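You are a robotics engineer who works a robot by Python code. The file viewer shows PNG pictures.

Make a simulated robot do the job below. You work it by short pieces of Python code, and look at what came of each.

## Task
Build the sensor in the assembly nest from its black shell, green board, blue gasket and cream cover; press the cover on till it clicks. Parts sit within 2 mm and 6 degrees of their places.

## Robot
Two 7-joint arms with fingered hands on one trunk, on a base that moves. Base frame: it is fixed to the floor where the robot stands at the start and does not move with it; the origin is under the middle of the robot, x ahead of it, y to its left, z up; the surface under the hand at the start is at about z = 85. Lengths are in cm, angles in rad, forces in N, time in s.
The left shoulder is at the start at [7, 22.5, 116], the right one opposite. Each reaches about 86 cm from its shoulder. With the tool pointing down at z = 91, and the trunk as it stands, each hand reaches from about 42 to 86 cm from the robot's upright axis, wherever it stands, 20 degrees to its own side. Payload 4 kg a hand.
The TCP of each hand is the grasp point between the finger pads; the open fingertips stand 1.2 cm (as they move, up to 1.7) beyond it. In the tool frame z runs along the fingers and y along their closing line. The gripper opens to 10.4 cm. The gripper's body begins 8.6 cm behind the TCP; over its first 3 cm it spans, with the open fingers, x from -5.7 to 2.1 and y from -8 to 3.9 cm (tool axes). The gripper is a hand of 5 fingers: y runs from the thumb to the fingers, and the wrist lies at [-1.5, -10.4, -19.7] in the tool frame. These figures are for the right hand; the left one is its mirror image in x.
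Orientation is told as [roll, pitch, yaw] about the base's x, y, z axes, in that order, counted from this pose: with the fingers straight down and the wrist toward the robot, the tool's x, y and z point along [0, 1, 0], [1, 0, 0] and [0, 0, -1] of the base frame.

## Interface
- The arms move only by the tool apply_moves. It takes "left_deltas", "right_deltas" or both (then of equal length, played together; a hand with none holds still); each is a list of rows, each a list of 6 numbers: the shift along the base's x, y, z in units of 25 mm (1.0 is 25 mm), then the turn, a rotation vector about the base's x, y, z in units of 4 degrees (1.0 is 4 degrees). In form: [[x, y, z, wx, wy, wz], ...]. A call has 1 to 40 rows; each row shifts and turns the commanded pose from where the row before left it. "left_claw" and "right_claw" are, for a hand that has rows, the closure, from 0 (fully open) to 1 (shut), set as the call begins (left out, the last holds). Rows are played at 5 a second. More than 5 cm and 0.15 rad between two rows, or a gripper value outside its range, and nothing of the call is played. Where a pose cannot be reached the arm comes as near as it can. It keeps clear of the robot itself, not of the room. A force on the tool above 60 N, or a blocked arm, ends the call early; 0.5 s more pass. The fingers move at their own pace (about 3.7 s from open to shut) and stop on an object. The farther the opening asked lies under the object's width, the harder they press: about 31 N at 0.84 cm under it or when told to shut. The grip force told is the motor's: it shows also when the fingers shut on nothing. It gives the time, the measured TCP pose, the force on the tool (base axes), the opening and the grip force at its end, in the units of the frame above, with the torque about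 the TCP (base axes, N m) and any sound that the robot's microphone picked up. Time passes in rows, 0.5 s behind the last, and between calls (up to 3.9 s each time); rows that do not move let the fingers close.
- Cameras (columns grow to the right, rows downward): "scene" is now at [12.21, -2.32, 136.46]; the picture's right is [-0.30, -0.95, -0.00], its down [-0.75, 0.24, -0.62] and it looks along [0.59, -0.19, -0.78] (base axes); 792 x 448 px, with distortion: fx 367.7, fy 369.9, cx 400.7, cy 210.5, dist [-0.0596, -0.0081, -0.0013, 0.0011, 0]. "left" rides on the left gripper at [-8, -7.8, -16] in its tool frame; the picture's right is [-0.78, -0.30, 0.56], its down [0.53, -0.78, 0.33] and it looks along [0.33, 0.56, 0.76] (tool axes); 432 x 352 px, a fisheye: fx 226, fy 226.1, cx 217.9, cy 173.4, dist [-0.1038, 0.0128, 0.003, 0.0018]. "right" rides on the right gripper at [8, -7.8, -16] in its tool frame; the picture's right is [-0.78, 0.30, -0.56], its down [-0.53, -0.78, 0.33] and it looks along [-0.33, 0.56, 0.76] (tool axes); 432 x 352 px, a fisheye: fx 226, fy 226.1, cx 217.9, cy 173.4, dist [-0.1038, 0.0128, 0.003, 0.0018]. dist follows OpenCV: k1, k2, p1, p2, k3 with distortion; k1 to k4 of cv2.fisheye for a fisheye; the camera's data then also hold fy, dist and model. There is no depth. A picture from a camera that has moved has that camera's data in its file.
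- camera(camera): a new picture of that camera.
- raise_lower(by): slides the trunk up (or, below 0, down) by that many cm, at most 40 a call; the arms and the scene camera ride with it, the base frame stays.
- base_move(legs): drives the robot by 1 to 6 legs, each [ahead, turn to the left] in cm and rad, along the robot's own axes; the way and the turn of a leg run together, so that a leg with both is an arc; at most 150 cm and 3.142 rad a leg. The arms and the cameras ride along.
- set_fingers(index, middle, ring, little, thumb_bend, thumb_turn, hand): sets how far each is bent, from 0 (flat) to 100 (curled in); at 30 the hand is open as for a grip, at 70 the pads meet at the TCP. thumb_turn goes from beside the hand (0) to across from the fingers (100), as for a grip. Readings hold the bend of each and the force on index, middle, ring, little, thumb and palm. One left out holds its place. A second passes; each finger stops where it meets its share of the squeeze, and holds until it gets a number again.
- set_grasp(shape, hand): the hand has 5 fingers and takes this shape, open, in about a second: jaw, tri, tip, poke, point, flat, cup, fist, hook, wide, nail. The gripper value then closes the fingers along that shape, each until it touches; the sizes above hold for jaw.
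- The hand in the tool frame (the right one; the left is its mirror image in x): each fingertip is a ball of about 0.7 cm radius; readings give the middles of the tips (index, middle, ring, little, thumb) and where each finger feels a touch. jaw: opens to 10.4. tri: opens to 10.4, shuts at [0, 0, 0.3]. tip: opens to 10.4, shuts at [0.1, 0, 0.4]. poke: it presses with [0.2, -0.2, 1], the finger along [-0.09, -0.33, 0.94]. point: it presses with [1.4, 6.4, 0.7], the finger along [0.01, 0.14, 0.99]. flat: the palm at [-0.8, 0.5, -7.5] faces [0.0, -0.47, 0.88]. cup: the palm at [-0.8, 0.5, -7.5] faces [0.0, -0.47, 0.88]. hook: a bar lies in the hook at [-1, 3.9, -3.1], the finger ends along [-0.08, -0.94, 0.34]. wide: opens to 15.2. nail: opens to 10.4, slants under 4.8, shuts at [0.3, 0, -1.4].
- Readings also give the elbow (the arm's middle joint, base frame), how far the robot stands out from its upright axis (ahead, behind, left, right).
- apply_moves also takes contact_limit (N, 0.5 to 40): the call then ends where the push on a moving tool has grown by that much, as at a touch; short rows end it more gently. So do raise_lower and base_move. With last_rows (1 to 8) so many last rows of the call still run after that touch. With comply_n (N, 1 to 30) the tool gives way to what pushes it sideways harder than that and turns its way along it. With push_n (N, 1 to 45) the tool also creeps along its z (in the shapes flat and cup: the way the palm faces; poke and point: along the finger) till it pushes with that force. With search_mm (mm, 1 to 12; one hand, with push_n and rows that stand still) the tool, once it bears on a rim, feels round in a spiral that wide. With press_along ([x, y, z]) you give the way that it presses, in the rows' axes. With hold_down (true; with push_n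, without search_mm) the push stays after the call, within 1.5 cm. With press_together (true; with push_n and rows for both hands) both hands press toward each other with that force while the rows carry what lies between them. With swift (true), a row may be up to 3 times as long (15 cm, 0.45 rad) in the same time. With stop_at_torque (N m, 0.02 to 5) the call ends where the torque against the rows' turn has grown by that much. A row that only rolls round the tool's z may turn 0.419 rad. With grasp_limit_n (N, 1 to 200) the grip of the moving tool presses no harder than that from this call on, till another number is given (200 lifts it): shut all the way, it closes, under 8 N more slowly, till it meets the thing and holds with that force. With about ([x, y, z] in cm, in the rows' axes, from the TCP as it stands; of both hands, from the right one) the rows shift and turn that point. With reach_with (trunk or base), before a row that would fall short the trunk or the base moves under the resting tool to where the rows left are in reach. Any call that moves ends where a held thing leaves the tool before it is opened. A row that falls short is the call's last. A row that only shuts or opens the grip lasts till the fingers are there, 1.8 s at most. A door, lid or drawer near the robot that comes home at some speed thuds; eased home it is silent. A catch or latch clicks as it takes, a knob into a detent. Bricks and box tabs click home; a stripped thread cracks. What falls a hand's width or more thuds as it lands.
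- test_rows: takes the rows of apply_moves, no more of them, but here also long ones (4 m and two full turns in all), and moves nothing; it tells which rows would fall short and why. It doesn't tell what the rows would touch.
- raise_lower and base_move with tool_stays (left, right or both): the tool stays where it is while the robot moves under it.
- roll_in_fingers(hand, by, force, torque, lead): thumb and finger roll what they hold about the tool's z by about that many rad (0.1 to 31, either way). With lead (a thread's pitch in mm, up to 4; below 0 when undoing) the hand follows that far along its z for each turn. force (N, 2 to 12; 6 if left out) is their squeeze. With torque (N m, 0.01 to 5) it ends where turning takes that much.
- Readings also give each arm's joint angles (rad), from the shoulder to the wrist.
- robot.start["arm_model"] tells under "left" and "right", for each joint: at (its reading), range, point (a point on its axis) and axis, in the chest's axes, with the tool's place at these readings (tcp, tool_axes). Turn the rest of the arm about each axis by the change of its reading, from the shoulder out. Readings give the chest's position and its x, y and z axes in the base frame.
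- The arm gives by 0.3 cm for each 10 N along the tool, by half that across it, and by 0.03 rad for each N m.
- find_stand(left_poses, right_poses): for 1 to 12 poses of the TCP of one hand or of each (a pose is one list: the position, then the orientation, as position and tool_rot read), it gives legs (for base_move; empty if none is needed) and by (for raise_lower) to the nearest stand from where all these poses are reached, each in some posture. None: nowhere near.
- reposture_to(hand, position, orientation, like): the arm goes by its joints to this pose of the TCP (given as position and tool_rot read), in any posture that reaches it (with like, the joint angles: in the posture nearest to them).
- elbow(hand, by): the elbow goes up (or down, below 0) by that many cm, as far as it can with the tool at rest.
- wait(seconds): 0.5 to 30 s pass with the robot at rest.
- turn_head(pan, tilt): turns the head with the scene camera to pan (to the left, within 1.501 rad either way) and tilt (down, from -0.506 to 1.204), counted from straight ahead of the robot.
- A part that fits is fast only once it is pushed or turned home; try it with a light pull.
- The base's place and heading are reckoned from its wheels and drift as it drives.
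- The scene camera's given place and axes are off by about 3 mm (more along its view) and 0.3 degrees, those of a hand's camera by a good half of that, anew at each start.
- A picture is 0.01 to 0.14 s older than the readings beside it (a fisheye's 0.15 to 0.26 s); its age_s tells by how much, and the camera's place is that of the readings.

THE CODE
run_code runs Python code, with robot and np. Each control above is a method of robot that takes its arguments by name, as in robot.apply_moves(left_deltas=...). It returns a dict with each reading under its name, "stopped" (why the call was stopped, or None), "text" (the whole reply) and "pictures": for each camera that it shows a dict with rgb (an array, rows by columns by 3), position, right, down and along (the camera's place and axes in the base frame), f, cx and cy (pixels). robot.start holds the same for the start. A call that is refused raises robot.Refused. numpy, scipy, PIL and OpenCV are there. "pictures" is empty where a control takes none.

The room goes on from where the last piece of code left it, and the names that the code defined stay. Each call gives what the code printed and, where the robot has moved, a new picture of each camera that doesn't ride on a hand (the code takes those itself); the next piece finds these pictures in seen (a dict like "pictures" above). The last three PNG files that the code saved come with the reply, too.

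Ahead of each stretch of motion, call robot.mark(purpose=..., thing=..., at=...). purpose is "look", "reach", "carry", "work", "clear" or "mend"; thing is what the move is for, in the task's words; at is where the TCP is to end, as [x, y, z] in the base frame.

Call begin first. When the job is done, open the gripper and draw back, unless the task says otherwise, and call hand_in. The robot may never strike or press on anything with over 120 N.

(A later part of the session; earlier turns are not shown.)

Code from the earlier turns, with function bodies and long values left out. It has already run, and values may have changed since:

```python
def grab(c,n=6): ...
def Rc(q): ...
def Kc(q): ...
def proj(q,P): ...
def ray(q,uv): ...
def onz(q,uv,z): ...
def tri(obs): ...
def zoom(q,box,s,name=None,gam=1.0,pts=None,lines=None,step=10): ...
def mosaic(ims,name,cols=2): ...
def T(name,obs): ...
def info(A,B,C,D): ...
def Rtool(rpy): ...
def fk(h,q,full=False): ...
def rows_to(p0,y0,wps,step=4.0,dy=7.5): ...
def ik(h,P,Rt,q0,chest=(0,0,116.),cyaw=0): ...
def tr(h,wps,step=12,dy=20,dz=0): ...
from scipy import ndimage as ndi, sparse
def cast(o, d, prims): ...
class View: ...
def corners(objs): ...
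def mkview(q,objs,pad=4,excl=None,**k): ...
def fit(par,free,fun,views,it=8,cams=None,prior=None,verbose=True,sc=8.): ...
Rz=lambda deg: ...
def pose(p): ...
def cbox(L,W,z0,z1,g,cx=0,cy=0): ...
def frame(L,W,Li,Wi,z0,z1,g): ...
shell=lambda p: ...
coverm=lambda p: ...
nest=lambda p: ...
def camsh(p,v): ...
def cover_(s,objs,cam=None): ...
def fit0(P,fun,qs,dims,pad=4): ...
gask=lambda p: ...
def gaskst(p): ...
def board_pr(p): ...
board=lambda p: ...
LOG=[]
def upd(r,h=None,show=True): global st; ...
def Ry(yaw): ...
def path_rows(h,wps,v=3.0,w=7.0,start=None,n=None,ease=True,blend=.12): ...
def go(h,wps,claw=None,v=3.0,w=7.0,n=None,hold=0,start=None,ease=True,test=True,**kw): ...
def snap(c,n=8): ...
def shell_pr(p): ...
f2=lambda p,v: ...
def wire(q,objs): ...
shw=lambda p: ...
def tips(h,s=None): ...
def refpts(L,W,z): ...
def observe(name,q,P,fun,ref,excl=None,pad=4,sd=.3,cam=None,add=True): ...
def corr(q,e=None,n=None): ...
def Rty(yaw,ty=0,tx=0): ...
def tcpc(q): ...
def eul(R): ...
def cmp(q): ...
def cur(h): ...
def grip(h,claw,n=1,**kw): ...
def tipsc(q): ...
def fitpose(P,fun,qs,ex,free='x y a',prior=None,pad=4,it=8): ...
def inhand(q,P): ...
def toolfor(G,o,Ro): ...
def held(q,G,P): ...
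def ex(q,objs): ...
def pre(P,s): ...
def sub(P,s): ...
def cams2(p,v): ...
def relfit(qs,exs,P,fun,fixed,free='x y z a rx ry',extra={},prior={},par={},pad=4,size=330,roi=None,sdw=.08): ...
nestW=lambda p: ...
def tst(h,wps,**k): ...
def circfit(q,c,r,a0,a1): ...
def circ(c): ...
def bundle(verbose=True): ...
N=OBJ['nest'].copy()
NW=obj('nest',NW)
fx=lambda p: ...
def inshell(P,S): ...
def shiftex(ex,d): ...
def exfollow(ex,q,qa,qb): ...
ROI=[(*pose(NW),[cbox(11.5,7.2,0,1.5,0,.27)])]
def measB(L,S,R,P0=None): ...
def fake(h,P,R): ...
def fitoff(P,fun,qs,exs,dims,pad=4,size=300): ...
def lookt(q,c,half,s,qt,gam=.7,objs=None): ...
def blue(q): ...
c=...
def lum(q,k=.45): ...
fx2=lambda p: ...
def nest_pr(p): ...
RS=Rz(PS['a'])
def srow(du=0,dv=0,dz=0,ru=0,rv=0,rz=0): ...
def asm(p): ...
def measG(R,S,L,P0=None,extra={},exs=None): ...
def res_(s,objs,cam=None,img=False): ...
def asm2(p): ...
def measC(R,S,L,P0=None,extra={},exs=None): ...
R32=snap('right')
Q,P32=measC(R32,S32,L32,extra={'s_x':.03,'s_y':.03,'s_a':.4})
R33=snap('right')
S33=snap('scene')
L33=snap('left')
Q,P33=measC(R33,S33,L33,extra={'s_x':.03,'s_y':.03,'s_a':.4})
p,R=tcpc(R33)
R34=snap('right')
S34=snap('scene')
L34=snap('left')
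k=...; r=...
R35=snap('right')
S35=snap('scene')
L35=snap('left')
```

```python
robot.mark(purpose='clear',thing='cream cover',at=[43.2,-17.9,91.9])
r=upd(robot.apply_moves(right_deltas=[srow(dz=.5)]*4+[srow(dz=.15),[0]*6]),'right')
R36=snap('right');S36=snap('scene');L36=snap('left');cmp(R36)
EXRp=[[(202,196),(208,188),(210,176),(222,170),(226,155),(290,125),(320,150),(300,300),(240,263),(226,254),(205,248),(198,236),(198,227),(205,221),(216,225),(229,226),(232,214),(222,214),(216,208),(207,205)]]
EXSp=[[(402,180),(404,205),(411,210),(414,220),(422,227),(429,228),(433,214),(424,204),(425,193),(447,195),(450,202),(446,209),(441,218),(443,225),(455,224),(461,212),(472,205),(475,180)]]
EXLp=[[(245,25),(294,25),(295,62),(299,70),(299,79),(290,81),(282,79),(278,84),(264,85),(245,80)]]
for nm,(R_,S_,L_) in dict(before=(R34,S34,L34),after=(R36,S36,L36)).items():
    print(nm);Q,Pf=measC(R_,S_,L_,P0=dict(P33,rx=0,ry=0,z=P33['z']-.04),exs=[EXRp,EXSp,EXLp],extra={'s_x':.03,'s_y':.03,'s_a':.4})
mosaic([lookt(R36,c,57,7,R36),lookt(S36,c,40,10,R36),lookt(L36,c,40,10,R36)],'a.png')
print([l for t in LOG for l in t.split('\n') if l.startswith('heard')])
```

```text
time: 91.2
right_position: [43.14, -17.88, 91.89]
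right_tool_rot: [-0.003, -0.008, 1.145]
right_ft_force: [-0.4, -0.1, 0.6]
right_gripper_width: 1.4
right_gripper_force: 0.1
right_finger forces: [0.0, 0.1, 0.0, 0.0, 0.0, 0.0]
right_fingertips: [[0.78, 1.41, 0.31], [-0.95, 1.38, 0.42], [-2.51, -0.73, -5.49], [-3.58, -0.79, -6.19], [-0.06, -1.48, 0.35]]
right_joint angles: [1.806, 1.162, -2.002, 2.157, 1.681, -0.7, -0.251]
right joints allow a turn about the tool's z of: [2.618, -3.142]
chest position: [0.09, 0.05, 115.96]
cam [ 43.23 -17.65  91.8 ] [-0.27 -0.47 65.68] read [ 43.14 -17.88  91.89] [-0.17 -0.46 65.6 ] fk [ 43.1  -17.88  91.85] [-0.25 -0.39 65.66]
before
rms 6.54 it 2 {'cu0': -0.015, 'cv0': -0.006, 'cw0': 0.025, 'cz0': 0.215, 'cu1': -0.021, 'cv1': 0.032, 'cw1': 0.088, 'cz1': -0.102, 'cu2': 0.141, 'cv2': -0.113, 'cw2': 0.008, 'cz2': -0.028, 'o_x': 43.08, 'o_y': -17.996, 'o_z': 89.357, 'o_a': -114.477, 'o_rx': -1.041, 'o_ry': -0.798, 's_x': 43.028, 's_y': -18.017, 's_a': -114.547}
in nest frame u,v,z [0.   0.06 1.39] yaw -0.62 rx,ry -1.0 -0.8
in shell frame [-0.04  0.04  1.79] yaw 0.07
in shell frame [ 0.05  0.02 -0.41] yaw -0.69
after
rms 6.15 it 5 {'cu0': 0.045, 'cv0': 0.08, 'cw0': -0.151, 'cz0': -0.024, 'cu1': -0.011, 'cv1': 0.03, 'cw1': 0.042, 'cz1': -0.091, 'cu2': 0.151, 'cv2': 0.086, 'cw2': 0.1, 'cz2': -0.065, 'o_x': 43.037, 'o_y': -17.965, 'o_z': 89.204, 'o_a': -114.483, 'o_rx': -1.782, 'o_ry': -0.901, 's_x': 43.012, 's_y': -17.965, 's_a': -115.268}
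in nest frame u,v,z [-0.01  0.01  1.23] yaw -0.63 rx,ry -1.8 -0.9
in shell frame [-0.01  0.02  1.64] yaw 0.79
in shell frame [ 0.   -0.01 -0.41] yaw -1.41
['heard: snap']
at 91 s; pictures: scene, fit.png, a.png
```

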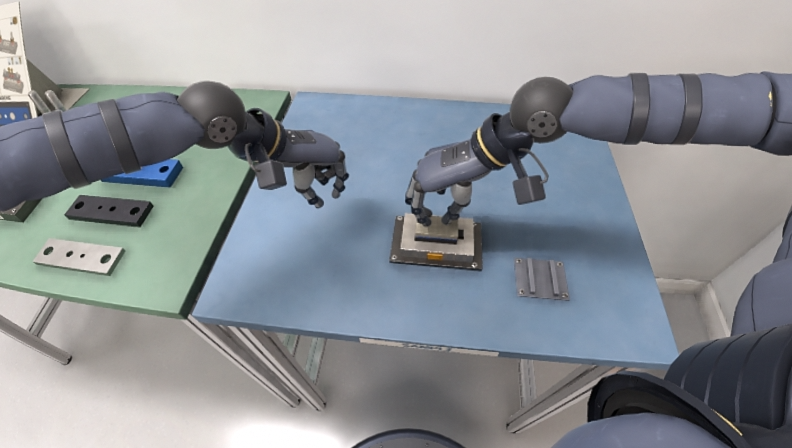

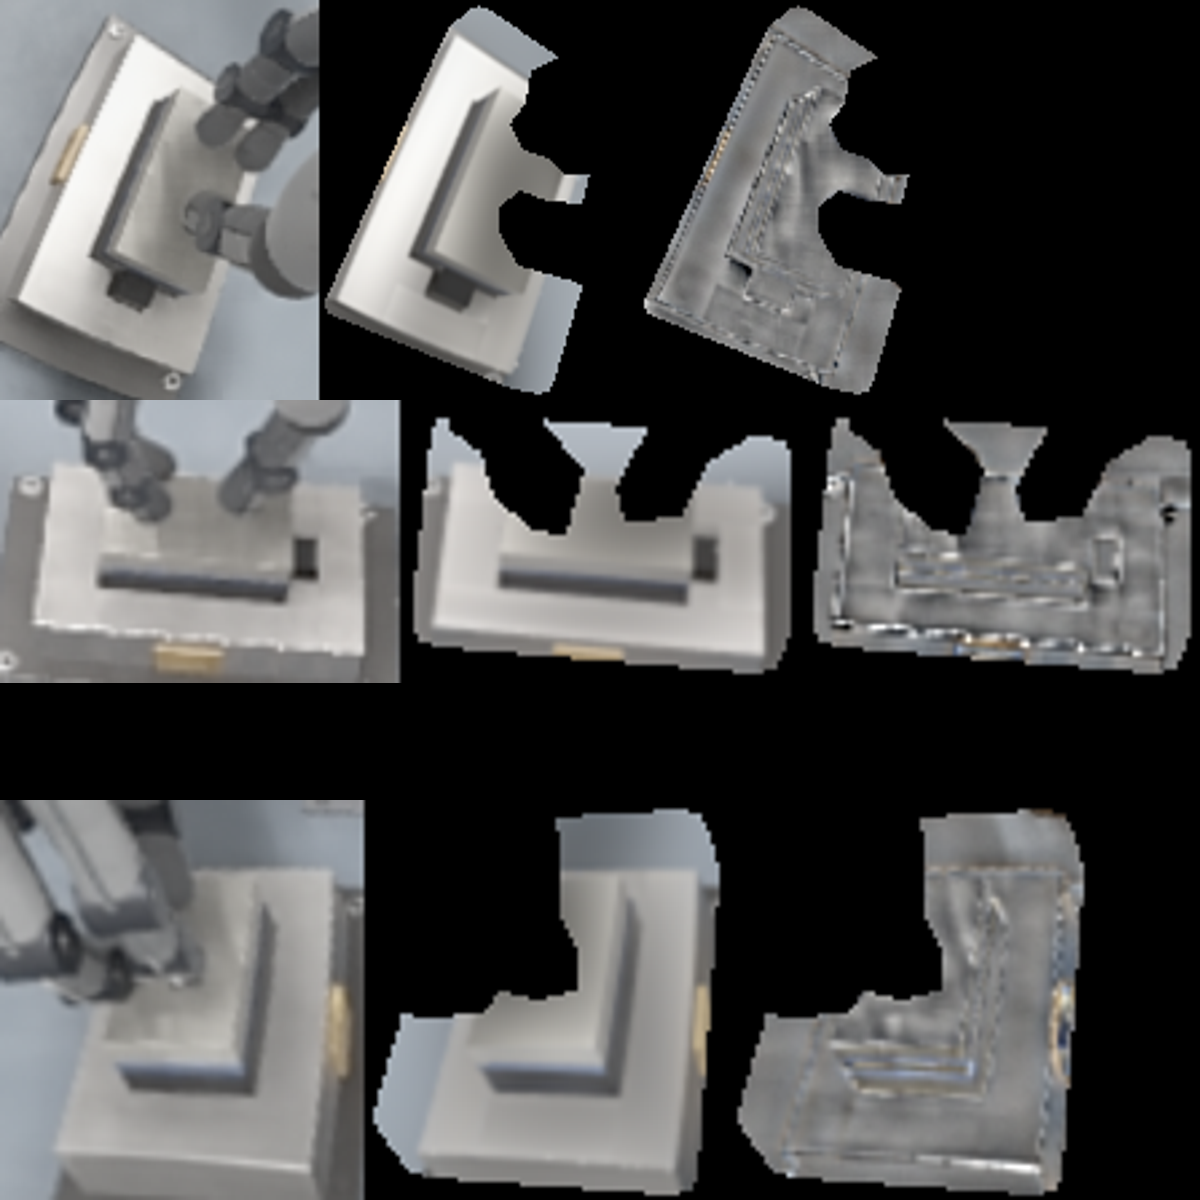

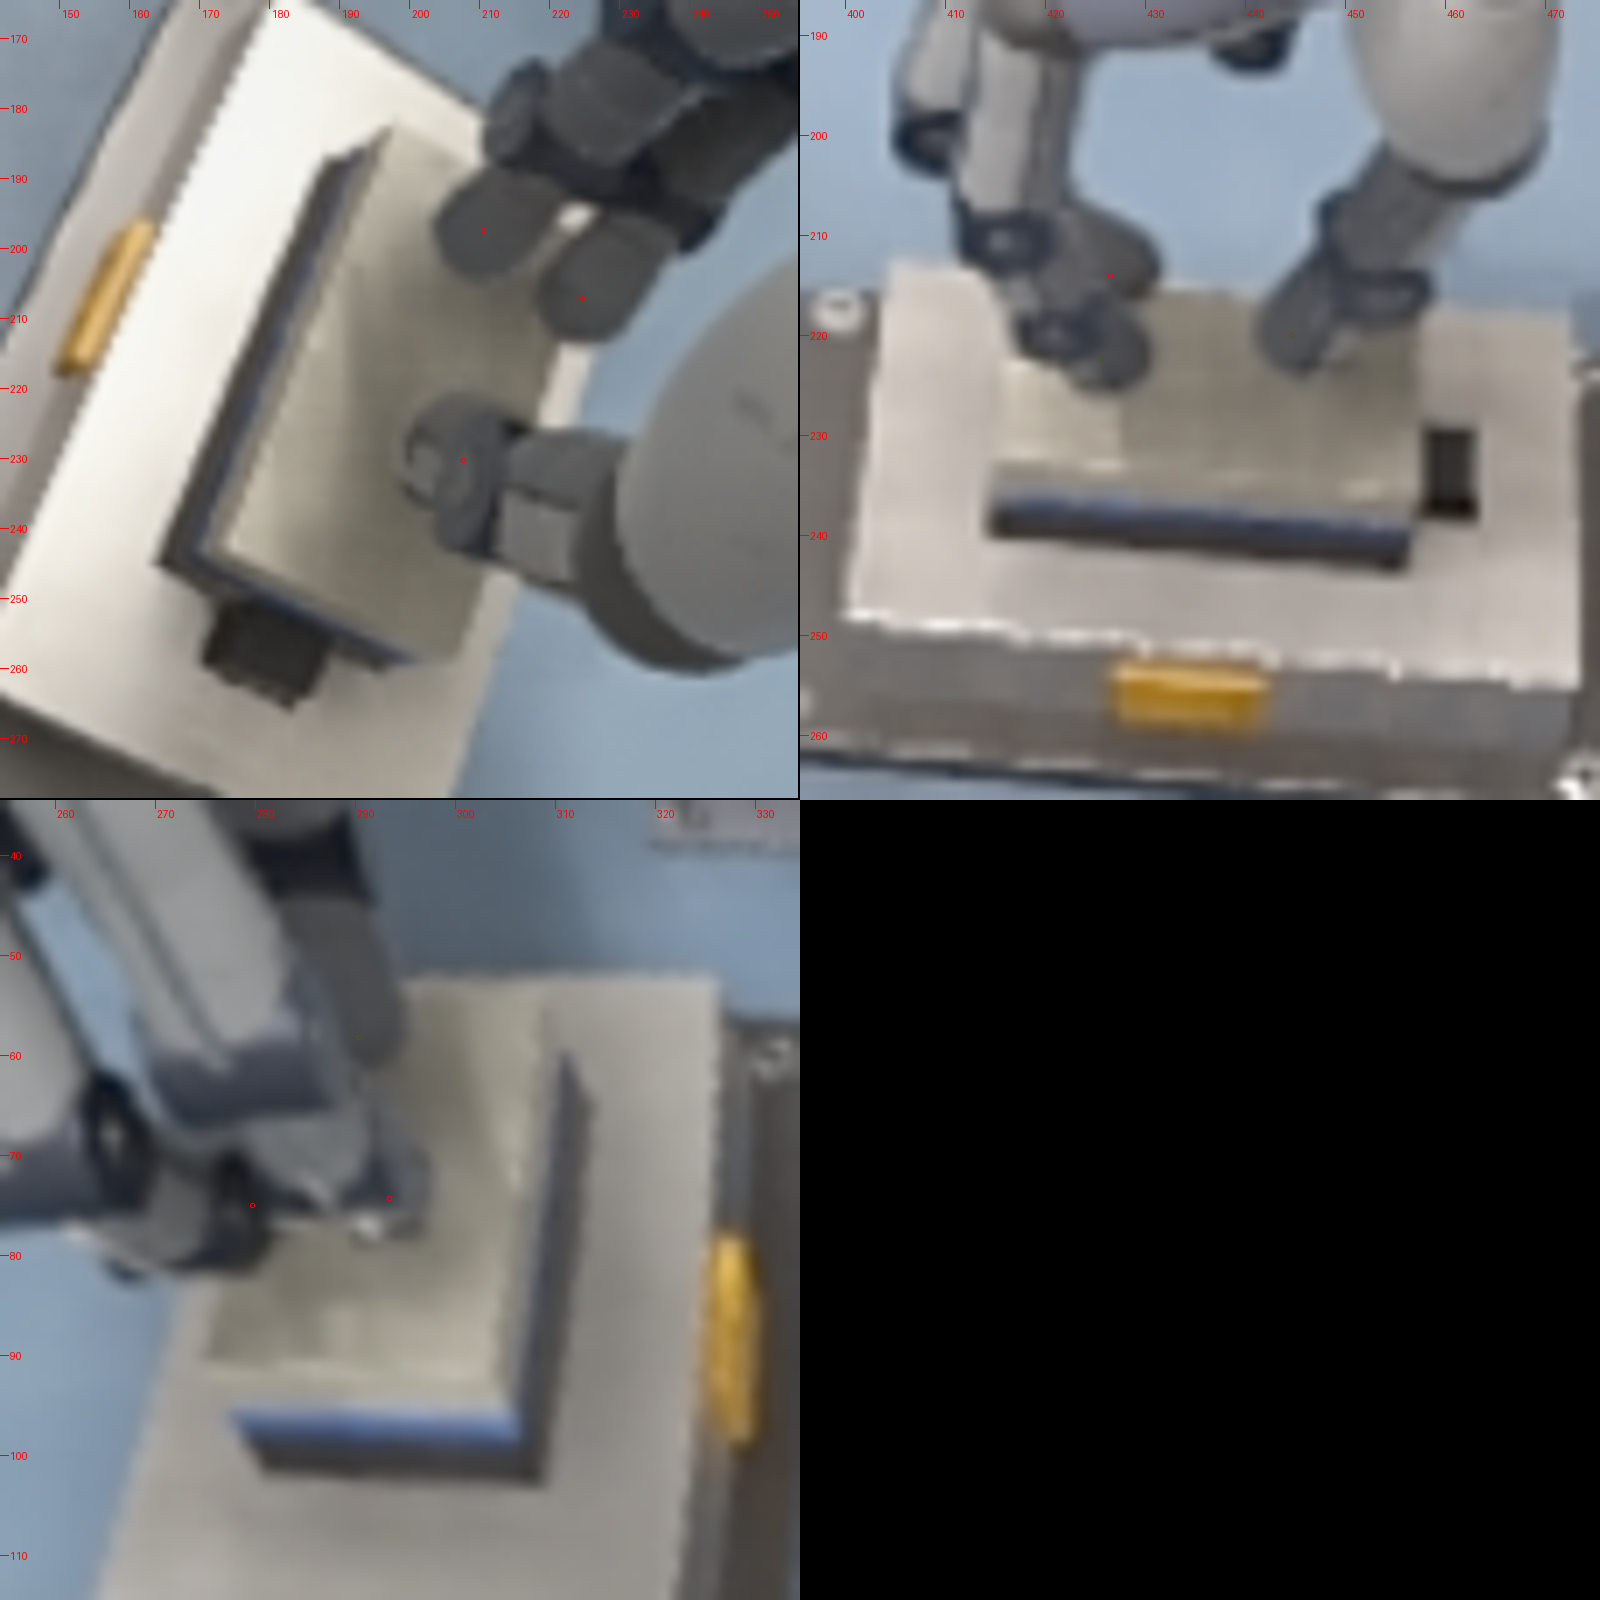

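```python
robot.mark(purpose='clear',thing='sensor',at=[42,-33,102])
p,R=tcpc(R36)
rr=path_rows('right',[(p+[0,-.5,3],None),((42,-33,102),60)],v=1.5)+[[0]*6]*3
print(robot.test_rows(right_deltas=rr)['text'][:50])
r=upd(robot.apply_moves(right_deltas=rr,left_deltas=[[0]*6]*len(rr),right_claw=0,left_claw=0))
R37=snap('right');S37=snap('scene');L37=snap('left')
mosaic([lookt(R37,c,40,10,R37),lookt(S37,c,40,10,R37),lookt(L37,c,40,10,R37)],'a.png')
Q,Pf=relfit([lum(S37),lum(L37)],[None,None],dict(Pf,rx=0,ry=0),coverm,asm2,par={**pre(sub(Q,'s_'),'s_'),'bx':0,'by':0},size=330,roi=ROI,extra={'s_x':.03,'s_y':.03,'s_a':.4,'s_z':.03})
inshell(Pf,sub(Q,'s_'));inshell(sub(Q,'s_'),NW)
```

```text
every row is in reach
right fingertips at the last
time: 94.9
left_position: [52.0, -2.59, 92.51]
left_tool_rot: [-0.009, 0.003, -1.226]
left_ft_force: [0.0, -0.5, 0.1]
left_mean force: [-0.2, 0.14, 0.19]
left_gripper_width: 10.27
left_gripper_force: 0.1
left_finger forces: [0.0, 0.1, 0.0, 0.0, 0.1, 0.1]
left_fingertips: [[-0.01, 5.75, 0.26], [0.79, -0.43, -4.69], [2.47, -0.71, -5.46], [3.64, -0.76, -6.23], [-0.08, -5.97, 0.17]]
left_joint angles: [1.674, 0.459, -1.822, 1.684, 1.67, -0.716, -0.033]
right_position: [42.01, -33.32, 102.05]
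right_tool_rot: [0.005, 0.001, 1.048]
right_ft_force: [1.0, -0.7, -0.1]
right_mean force: [-0.06, -0.24, 0.32]
right_gripper_width: 9.79
right_gripper_force: 0.1
right_finger forces: [0.1, 0.1, 0.0, 0.1, 0.0, 0.0]
right_fingertips: [[0.84, 5.73, 0.25], [-0.91, 5.94, 0.41], [-2.51, -0.73, -5.49], [-3.58, -0.79, -6.19], [-0.06, -5.9, 0.08]]
right_joint angles: [1.988, 1.536, -1.81, 2.009, 2.021, -1.185, -0.613]
left joints allow a turn about the tool's z of: [2.618, -3.142]
right joints allow a turn about the tool's z of: [3.142, -2.793]
chest position: [0.08, 0.04, 115.96]
rms 5.18 it 5 {'cu0': -0.006, 'cv0': 0.037, 'cw0': 0.099, 'cz0': -0.078, 'cu1': 0.117, 'cv1': 0.107, 'cw1': 0.06, 'cz1': 0.13, 'o_x': 43.036, 'o_y': -17.951, 'o_z': 89.31, 'o_a': -114.194, 'o_rx': 0.245, 'o_ry': -0.771, 's_x': 43.023, 's_y': -17.984, 's_a': -113.923, 's_z': 87.33}
in nest frame u,v,z [-0.02  0.    1.34] yaw -0.34 rx,ry 0.2 -0.8
in shell frame [-0.04 -0.    1.98] yaw -0.27
in shell frame [ 0.02  0.   -0.64] yaw -0.07
at 109 s; pictures: scene, a.png, fit.png
```

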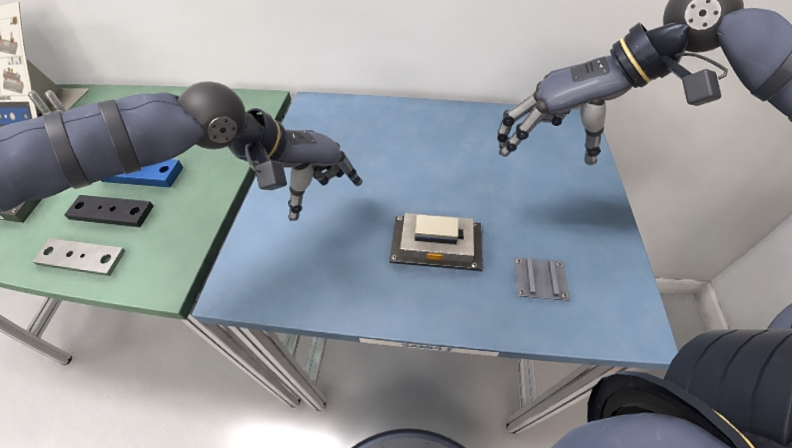

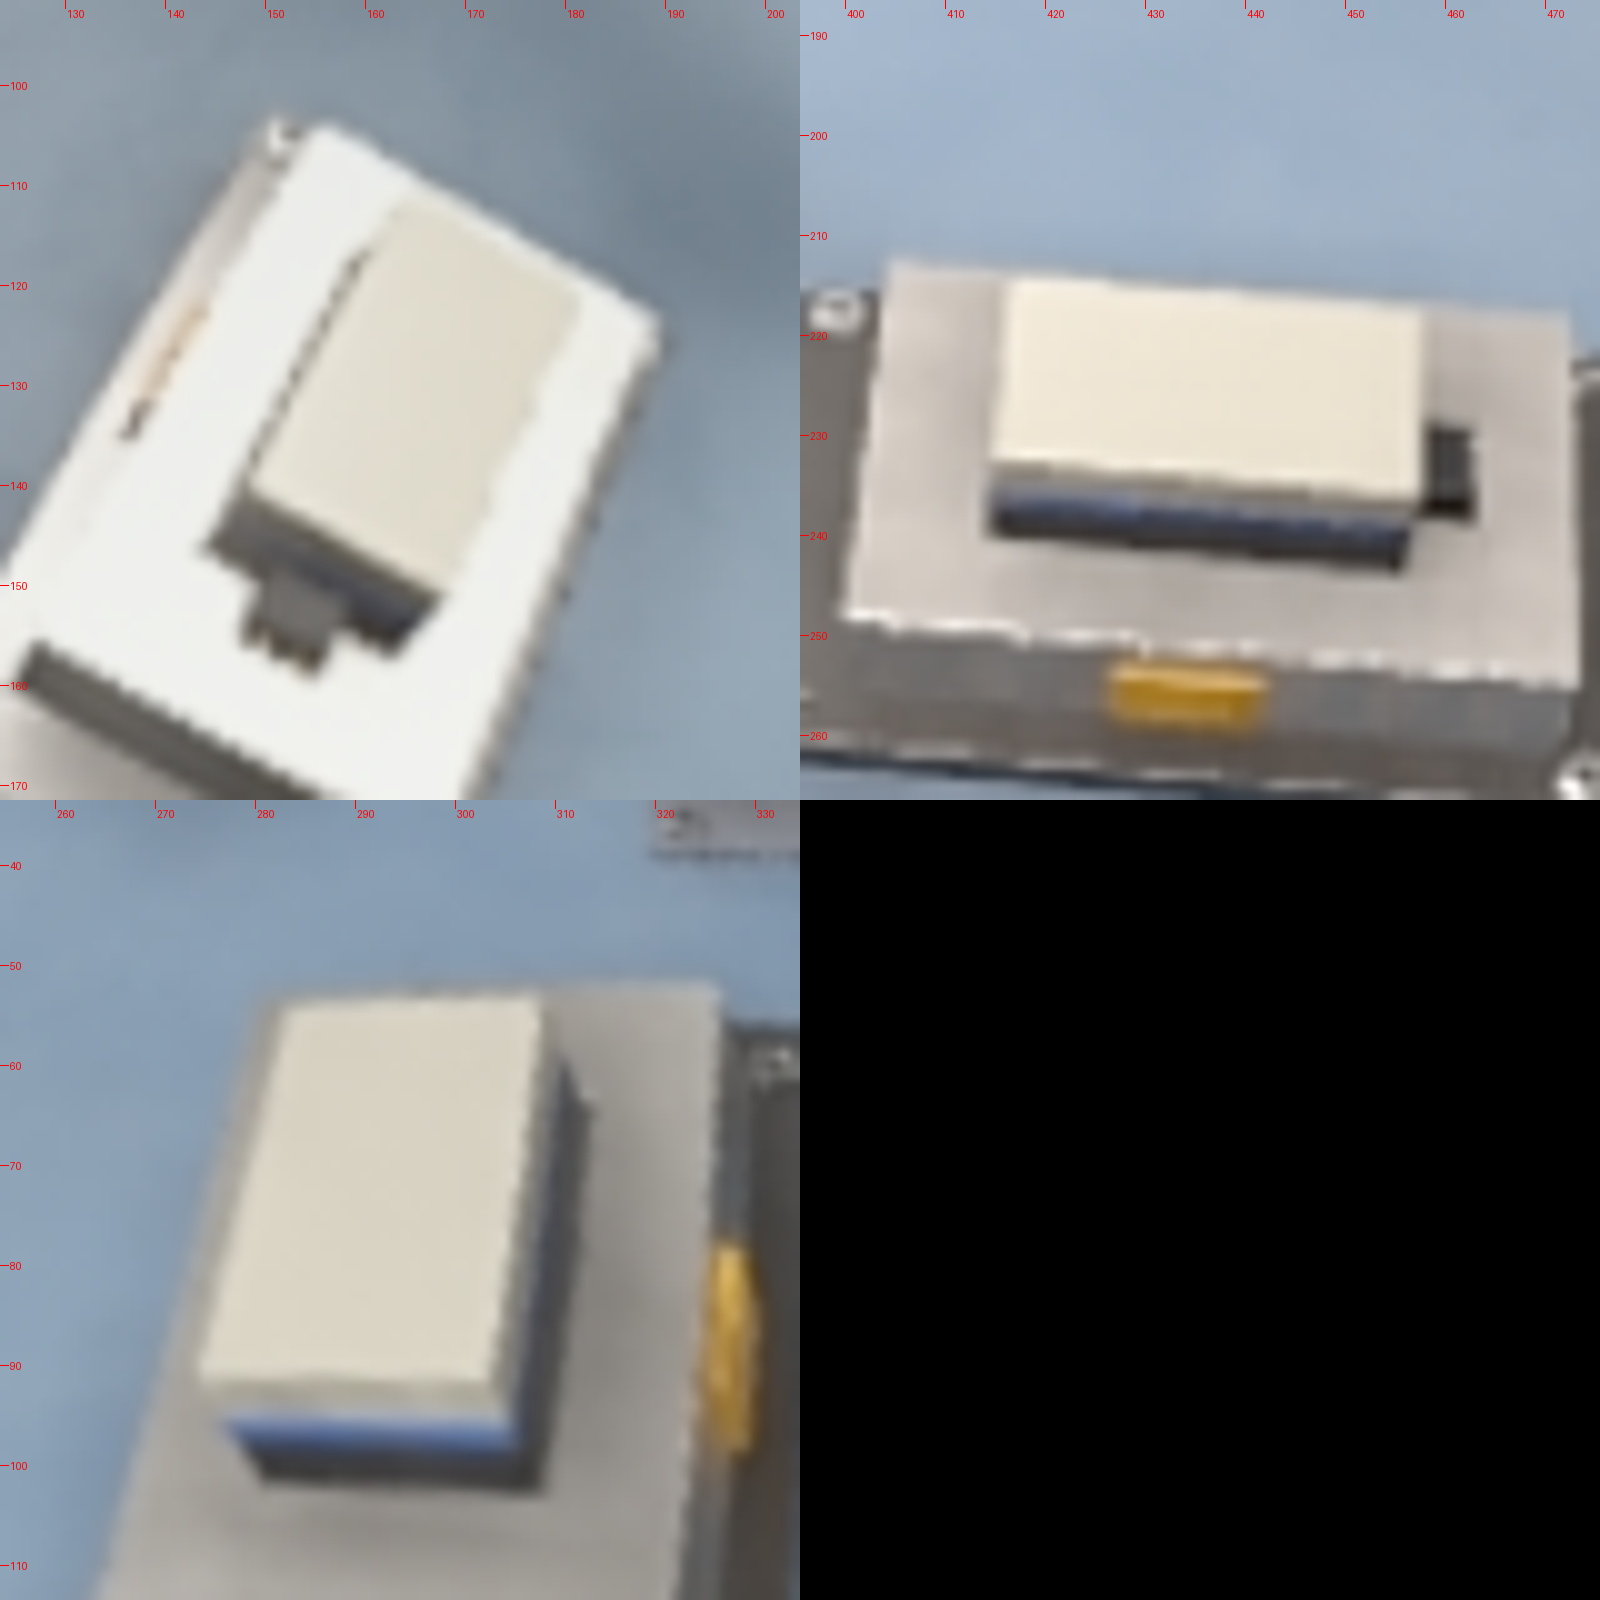

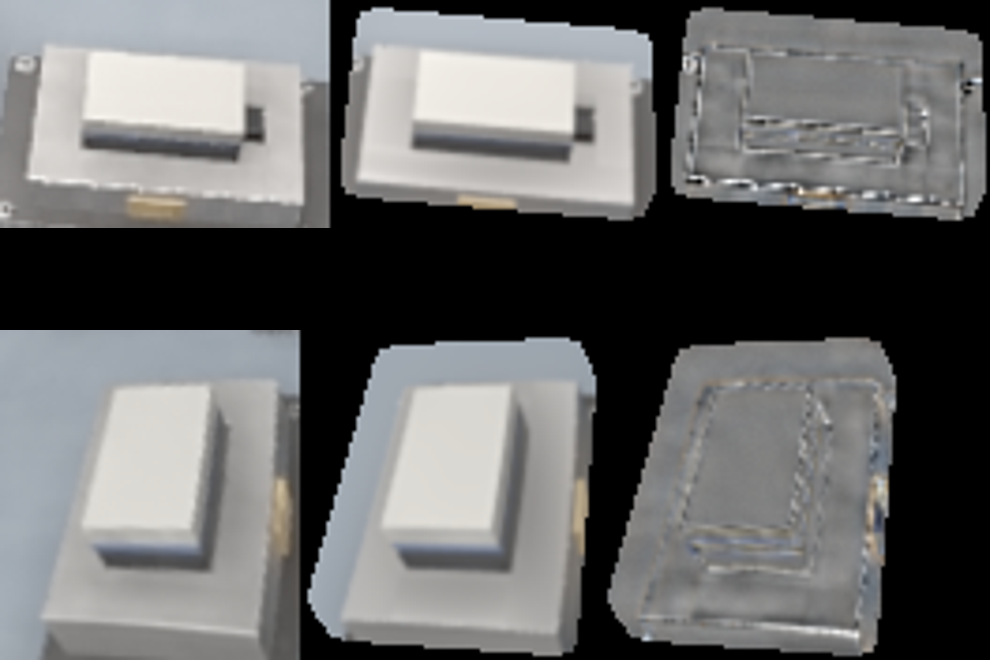

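```python
def prof(q,face,s):
    q=corr(q);z=np.linspace(-.8,2.4,321);out=[]
    for t in s:
        P=N[:3]+np.array([[t,-1.8,zz] if face=='v' else [-3.3,t,zz] for zz in z])@Rz(N[3]).T;uv=proj(q,P)
        out.append(ndi.map_coordinates(q['rgb']@[.299,.587,.114],[uv[:,1],uv[:,0]],order=3))
    return z,np.mean(out,0)
def gap(q,face,s):
    z,y=prof(q,face,s);g=np.gradient(ndi.gaussian_filter1d(y,5))
    a=(z>-.5)&(z<.45);z0=z[a][np.argmin(g[a])];b=(z-z0>1.05)&(z-z0<1.75)
    return round(float(z[b][np.argmax(g[b])]-z0),2)
for nm,S_,L_ in (('before',S34,L34),('pressed',S35,L35),('released',S36,L36),('final',S37,L37)):
    print(nm,'end face',gap(L_,'u',np.linspace(-1.2,1.2,15)),'long face',gap(S_,'v',np.linspace(-2.8,-.5,15)),gap(S_,'v',np.linspace(.5,2.8,15)))
```

```text
before end face 1.44 long face 1.41 1.45
pressed end face 1.2 long face 1.15 1.17
released end face 1.23 long face 1.17 1.23
final end face 1.25 long face 1.18 1.24
at 109 s; pictures: none, as the robot has not moved
```

Request:
hand_in()

```text
Handed in.
```

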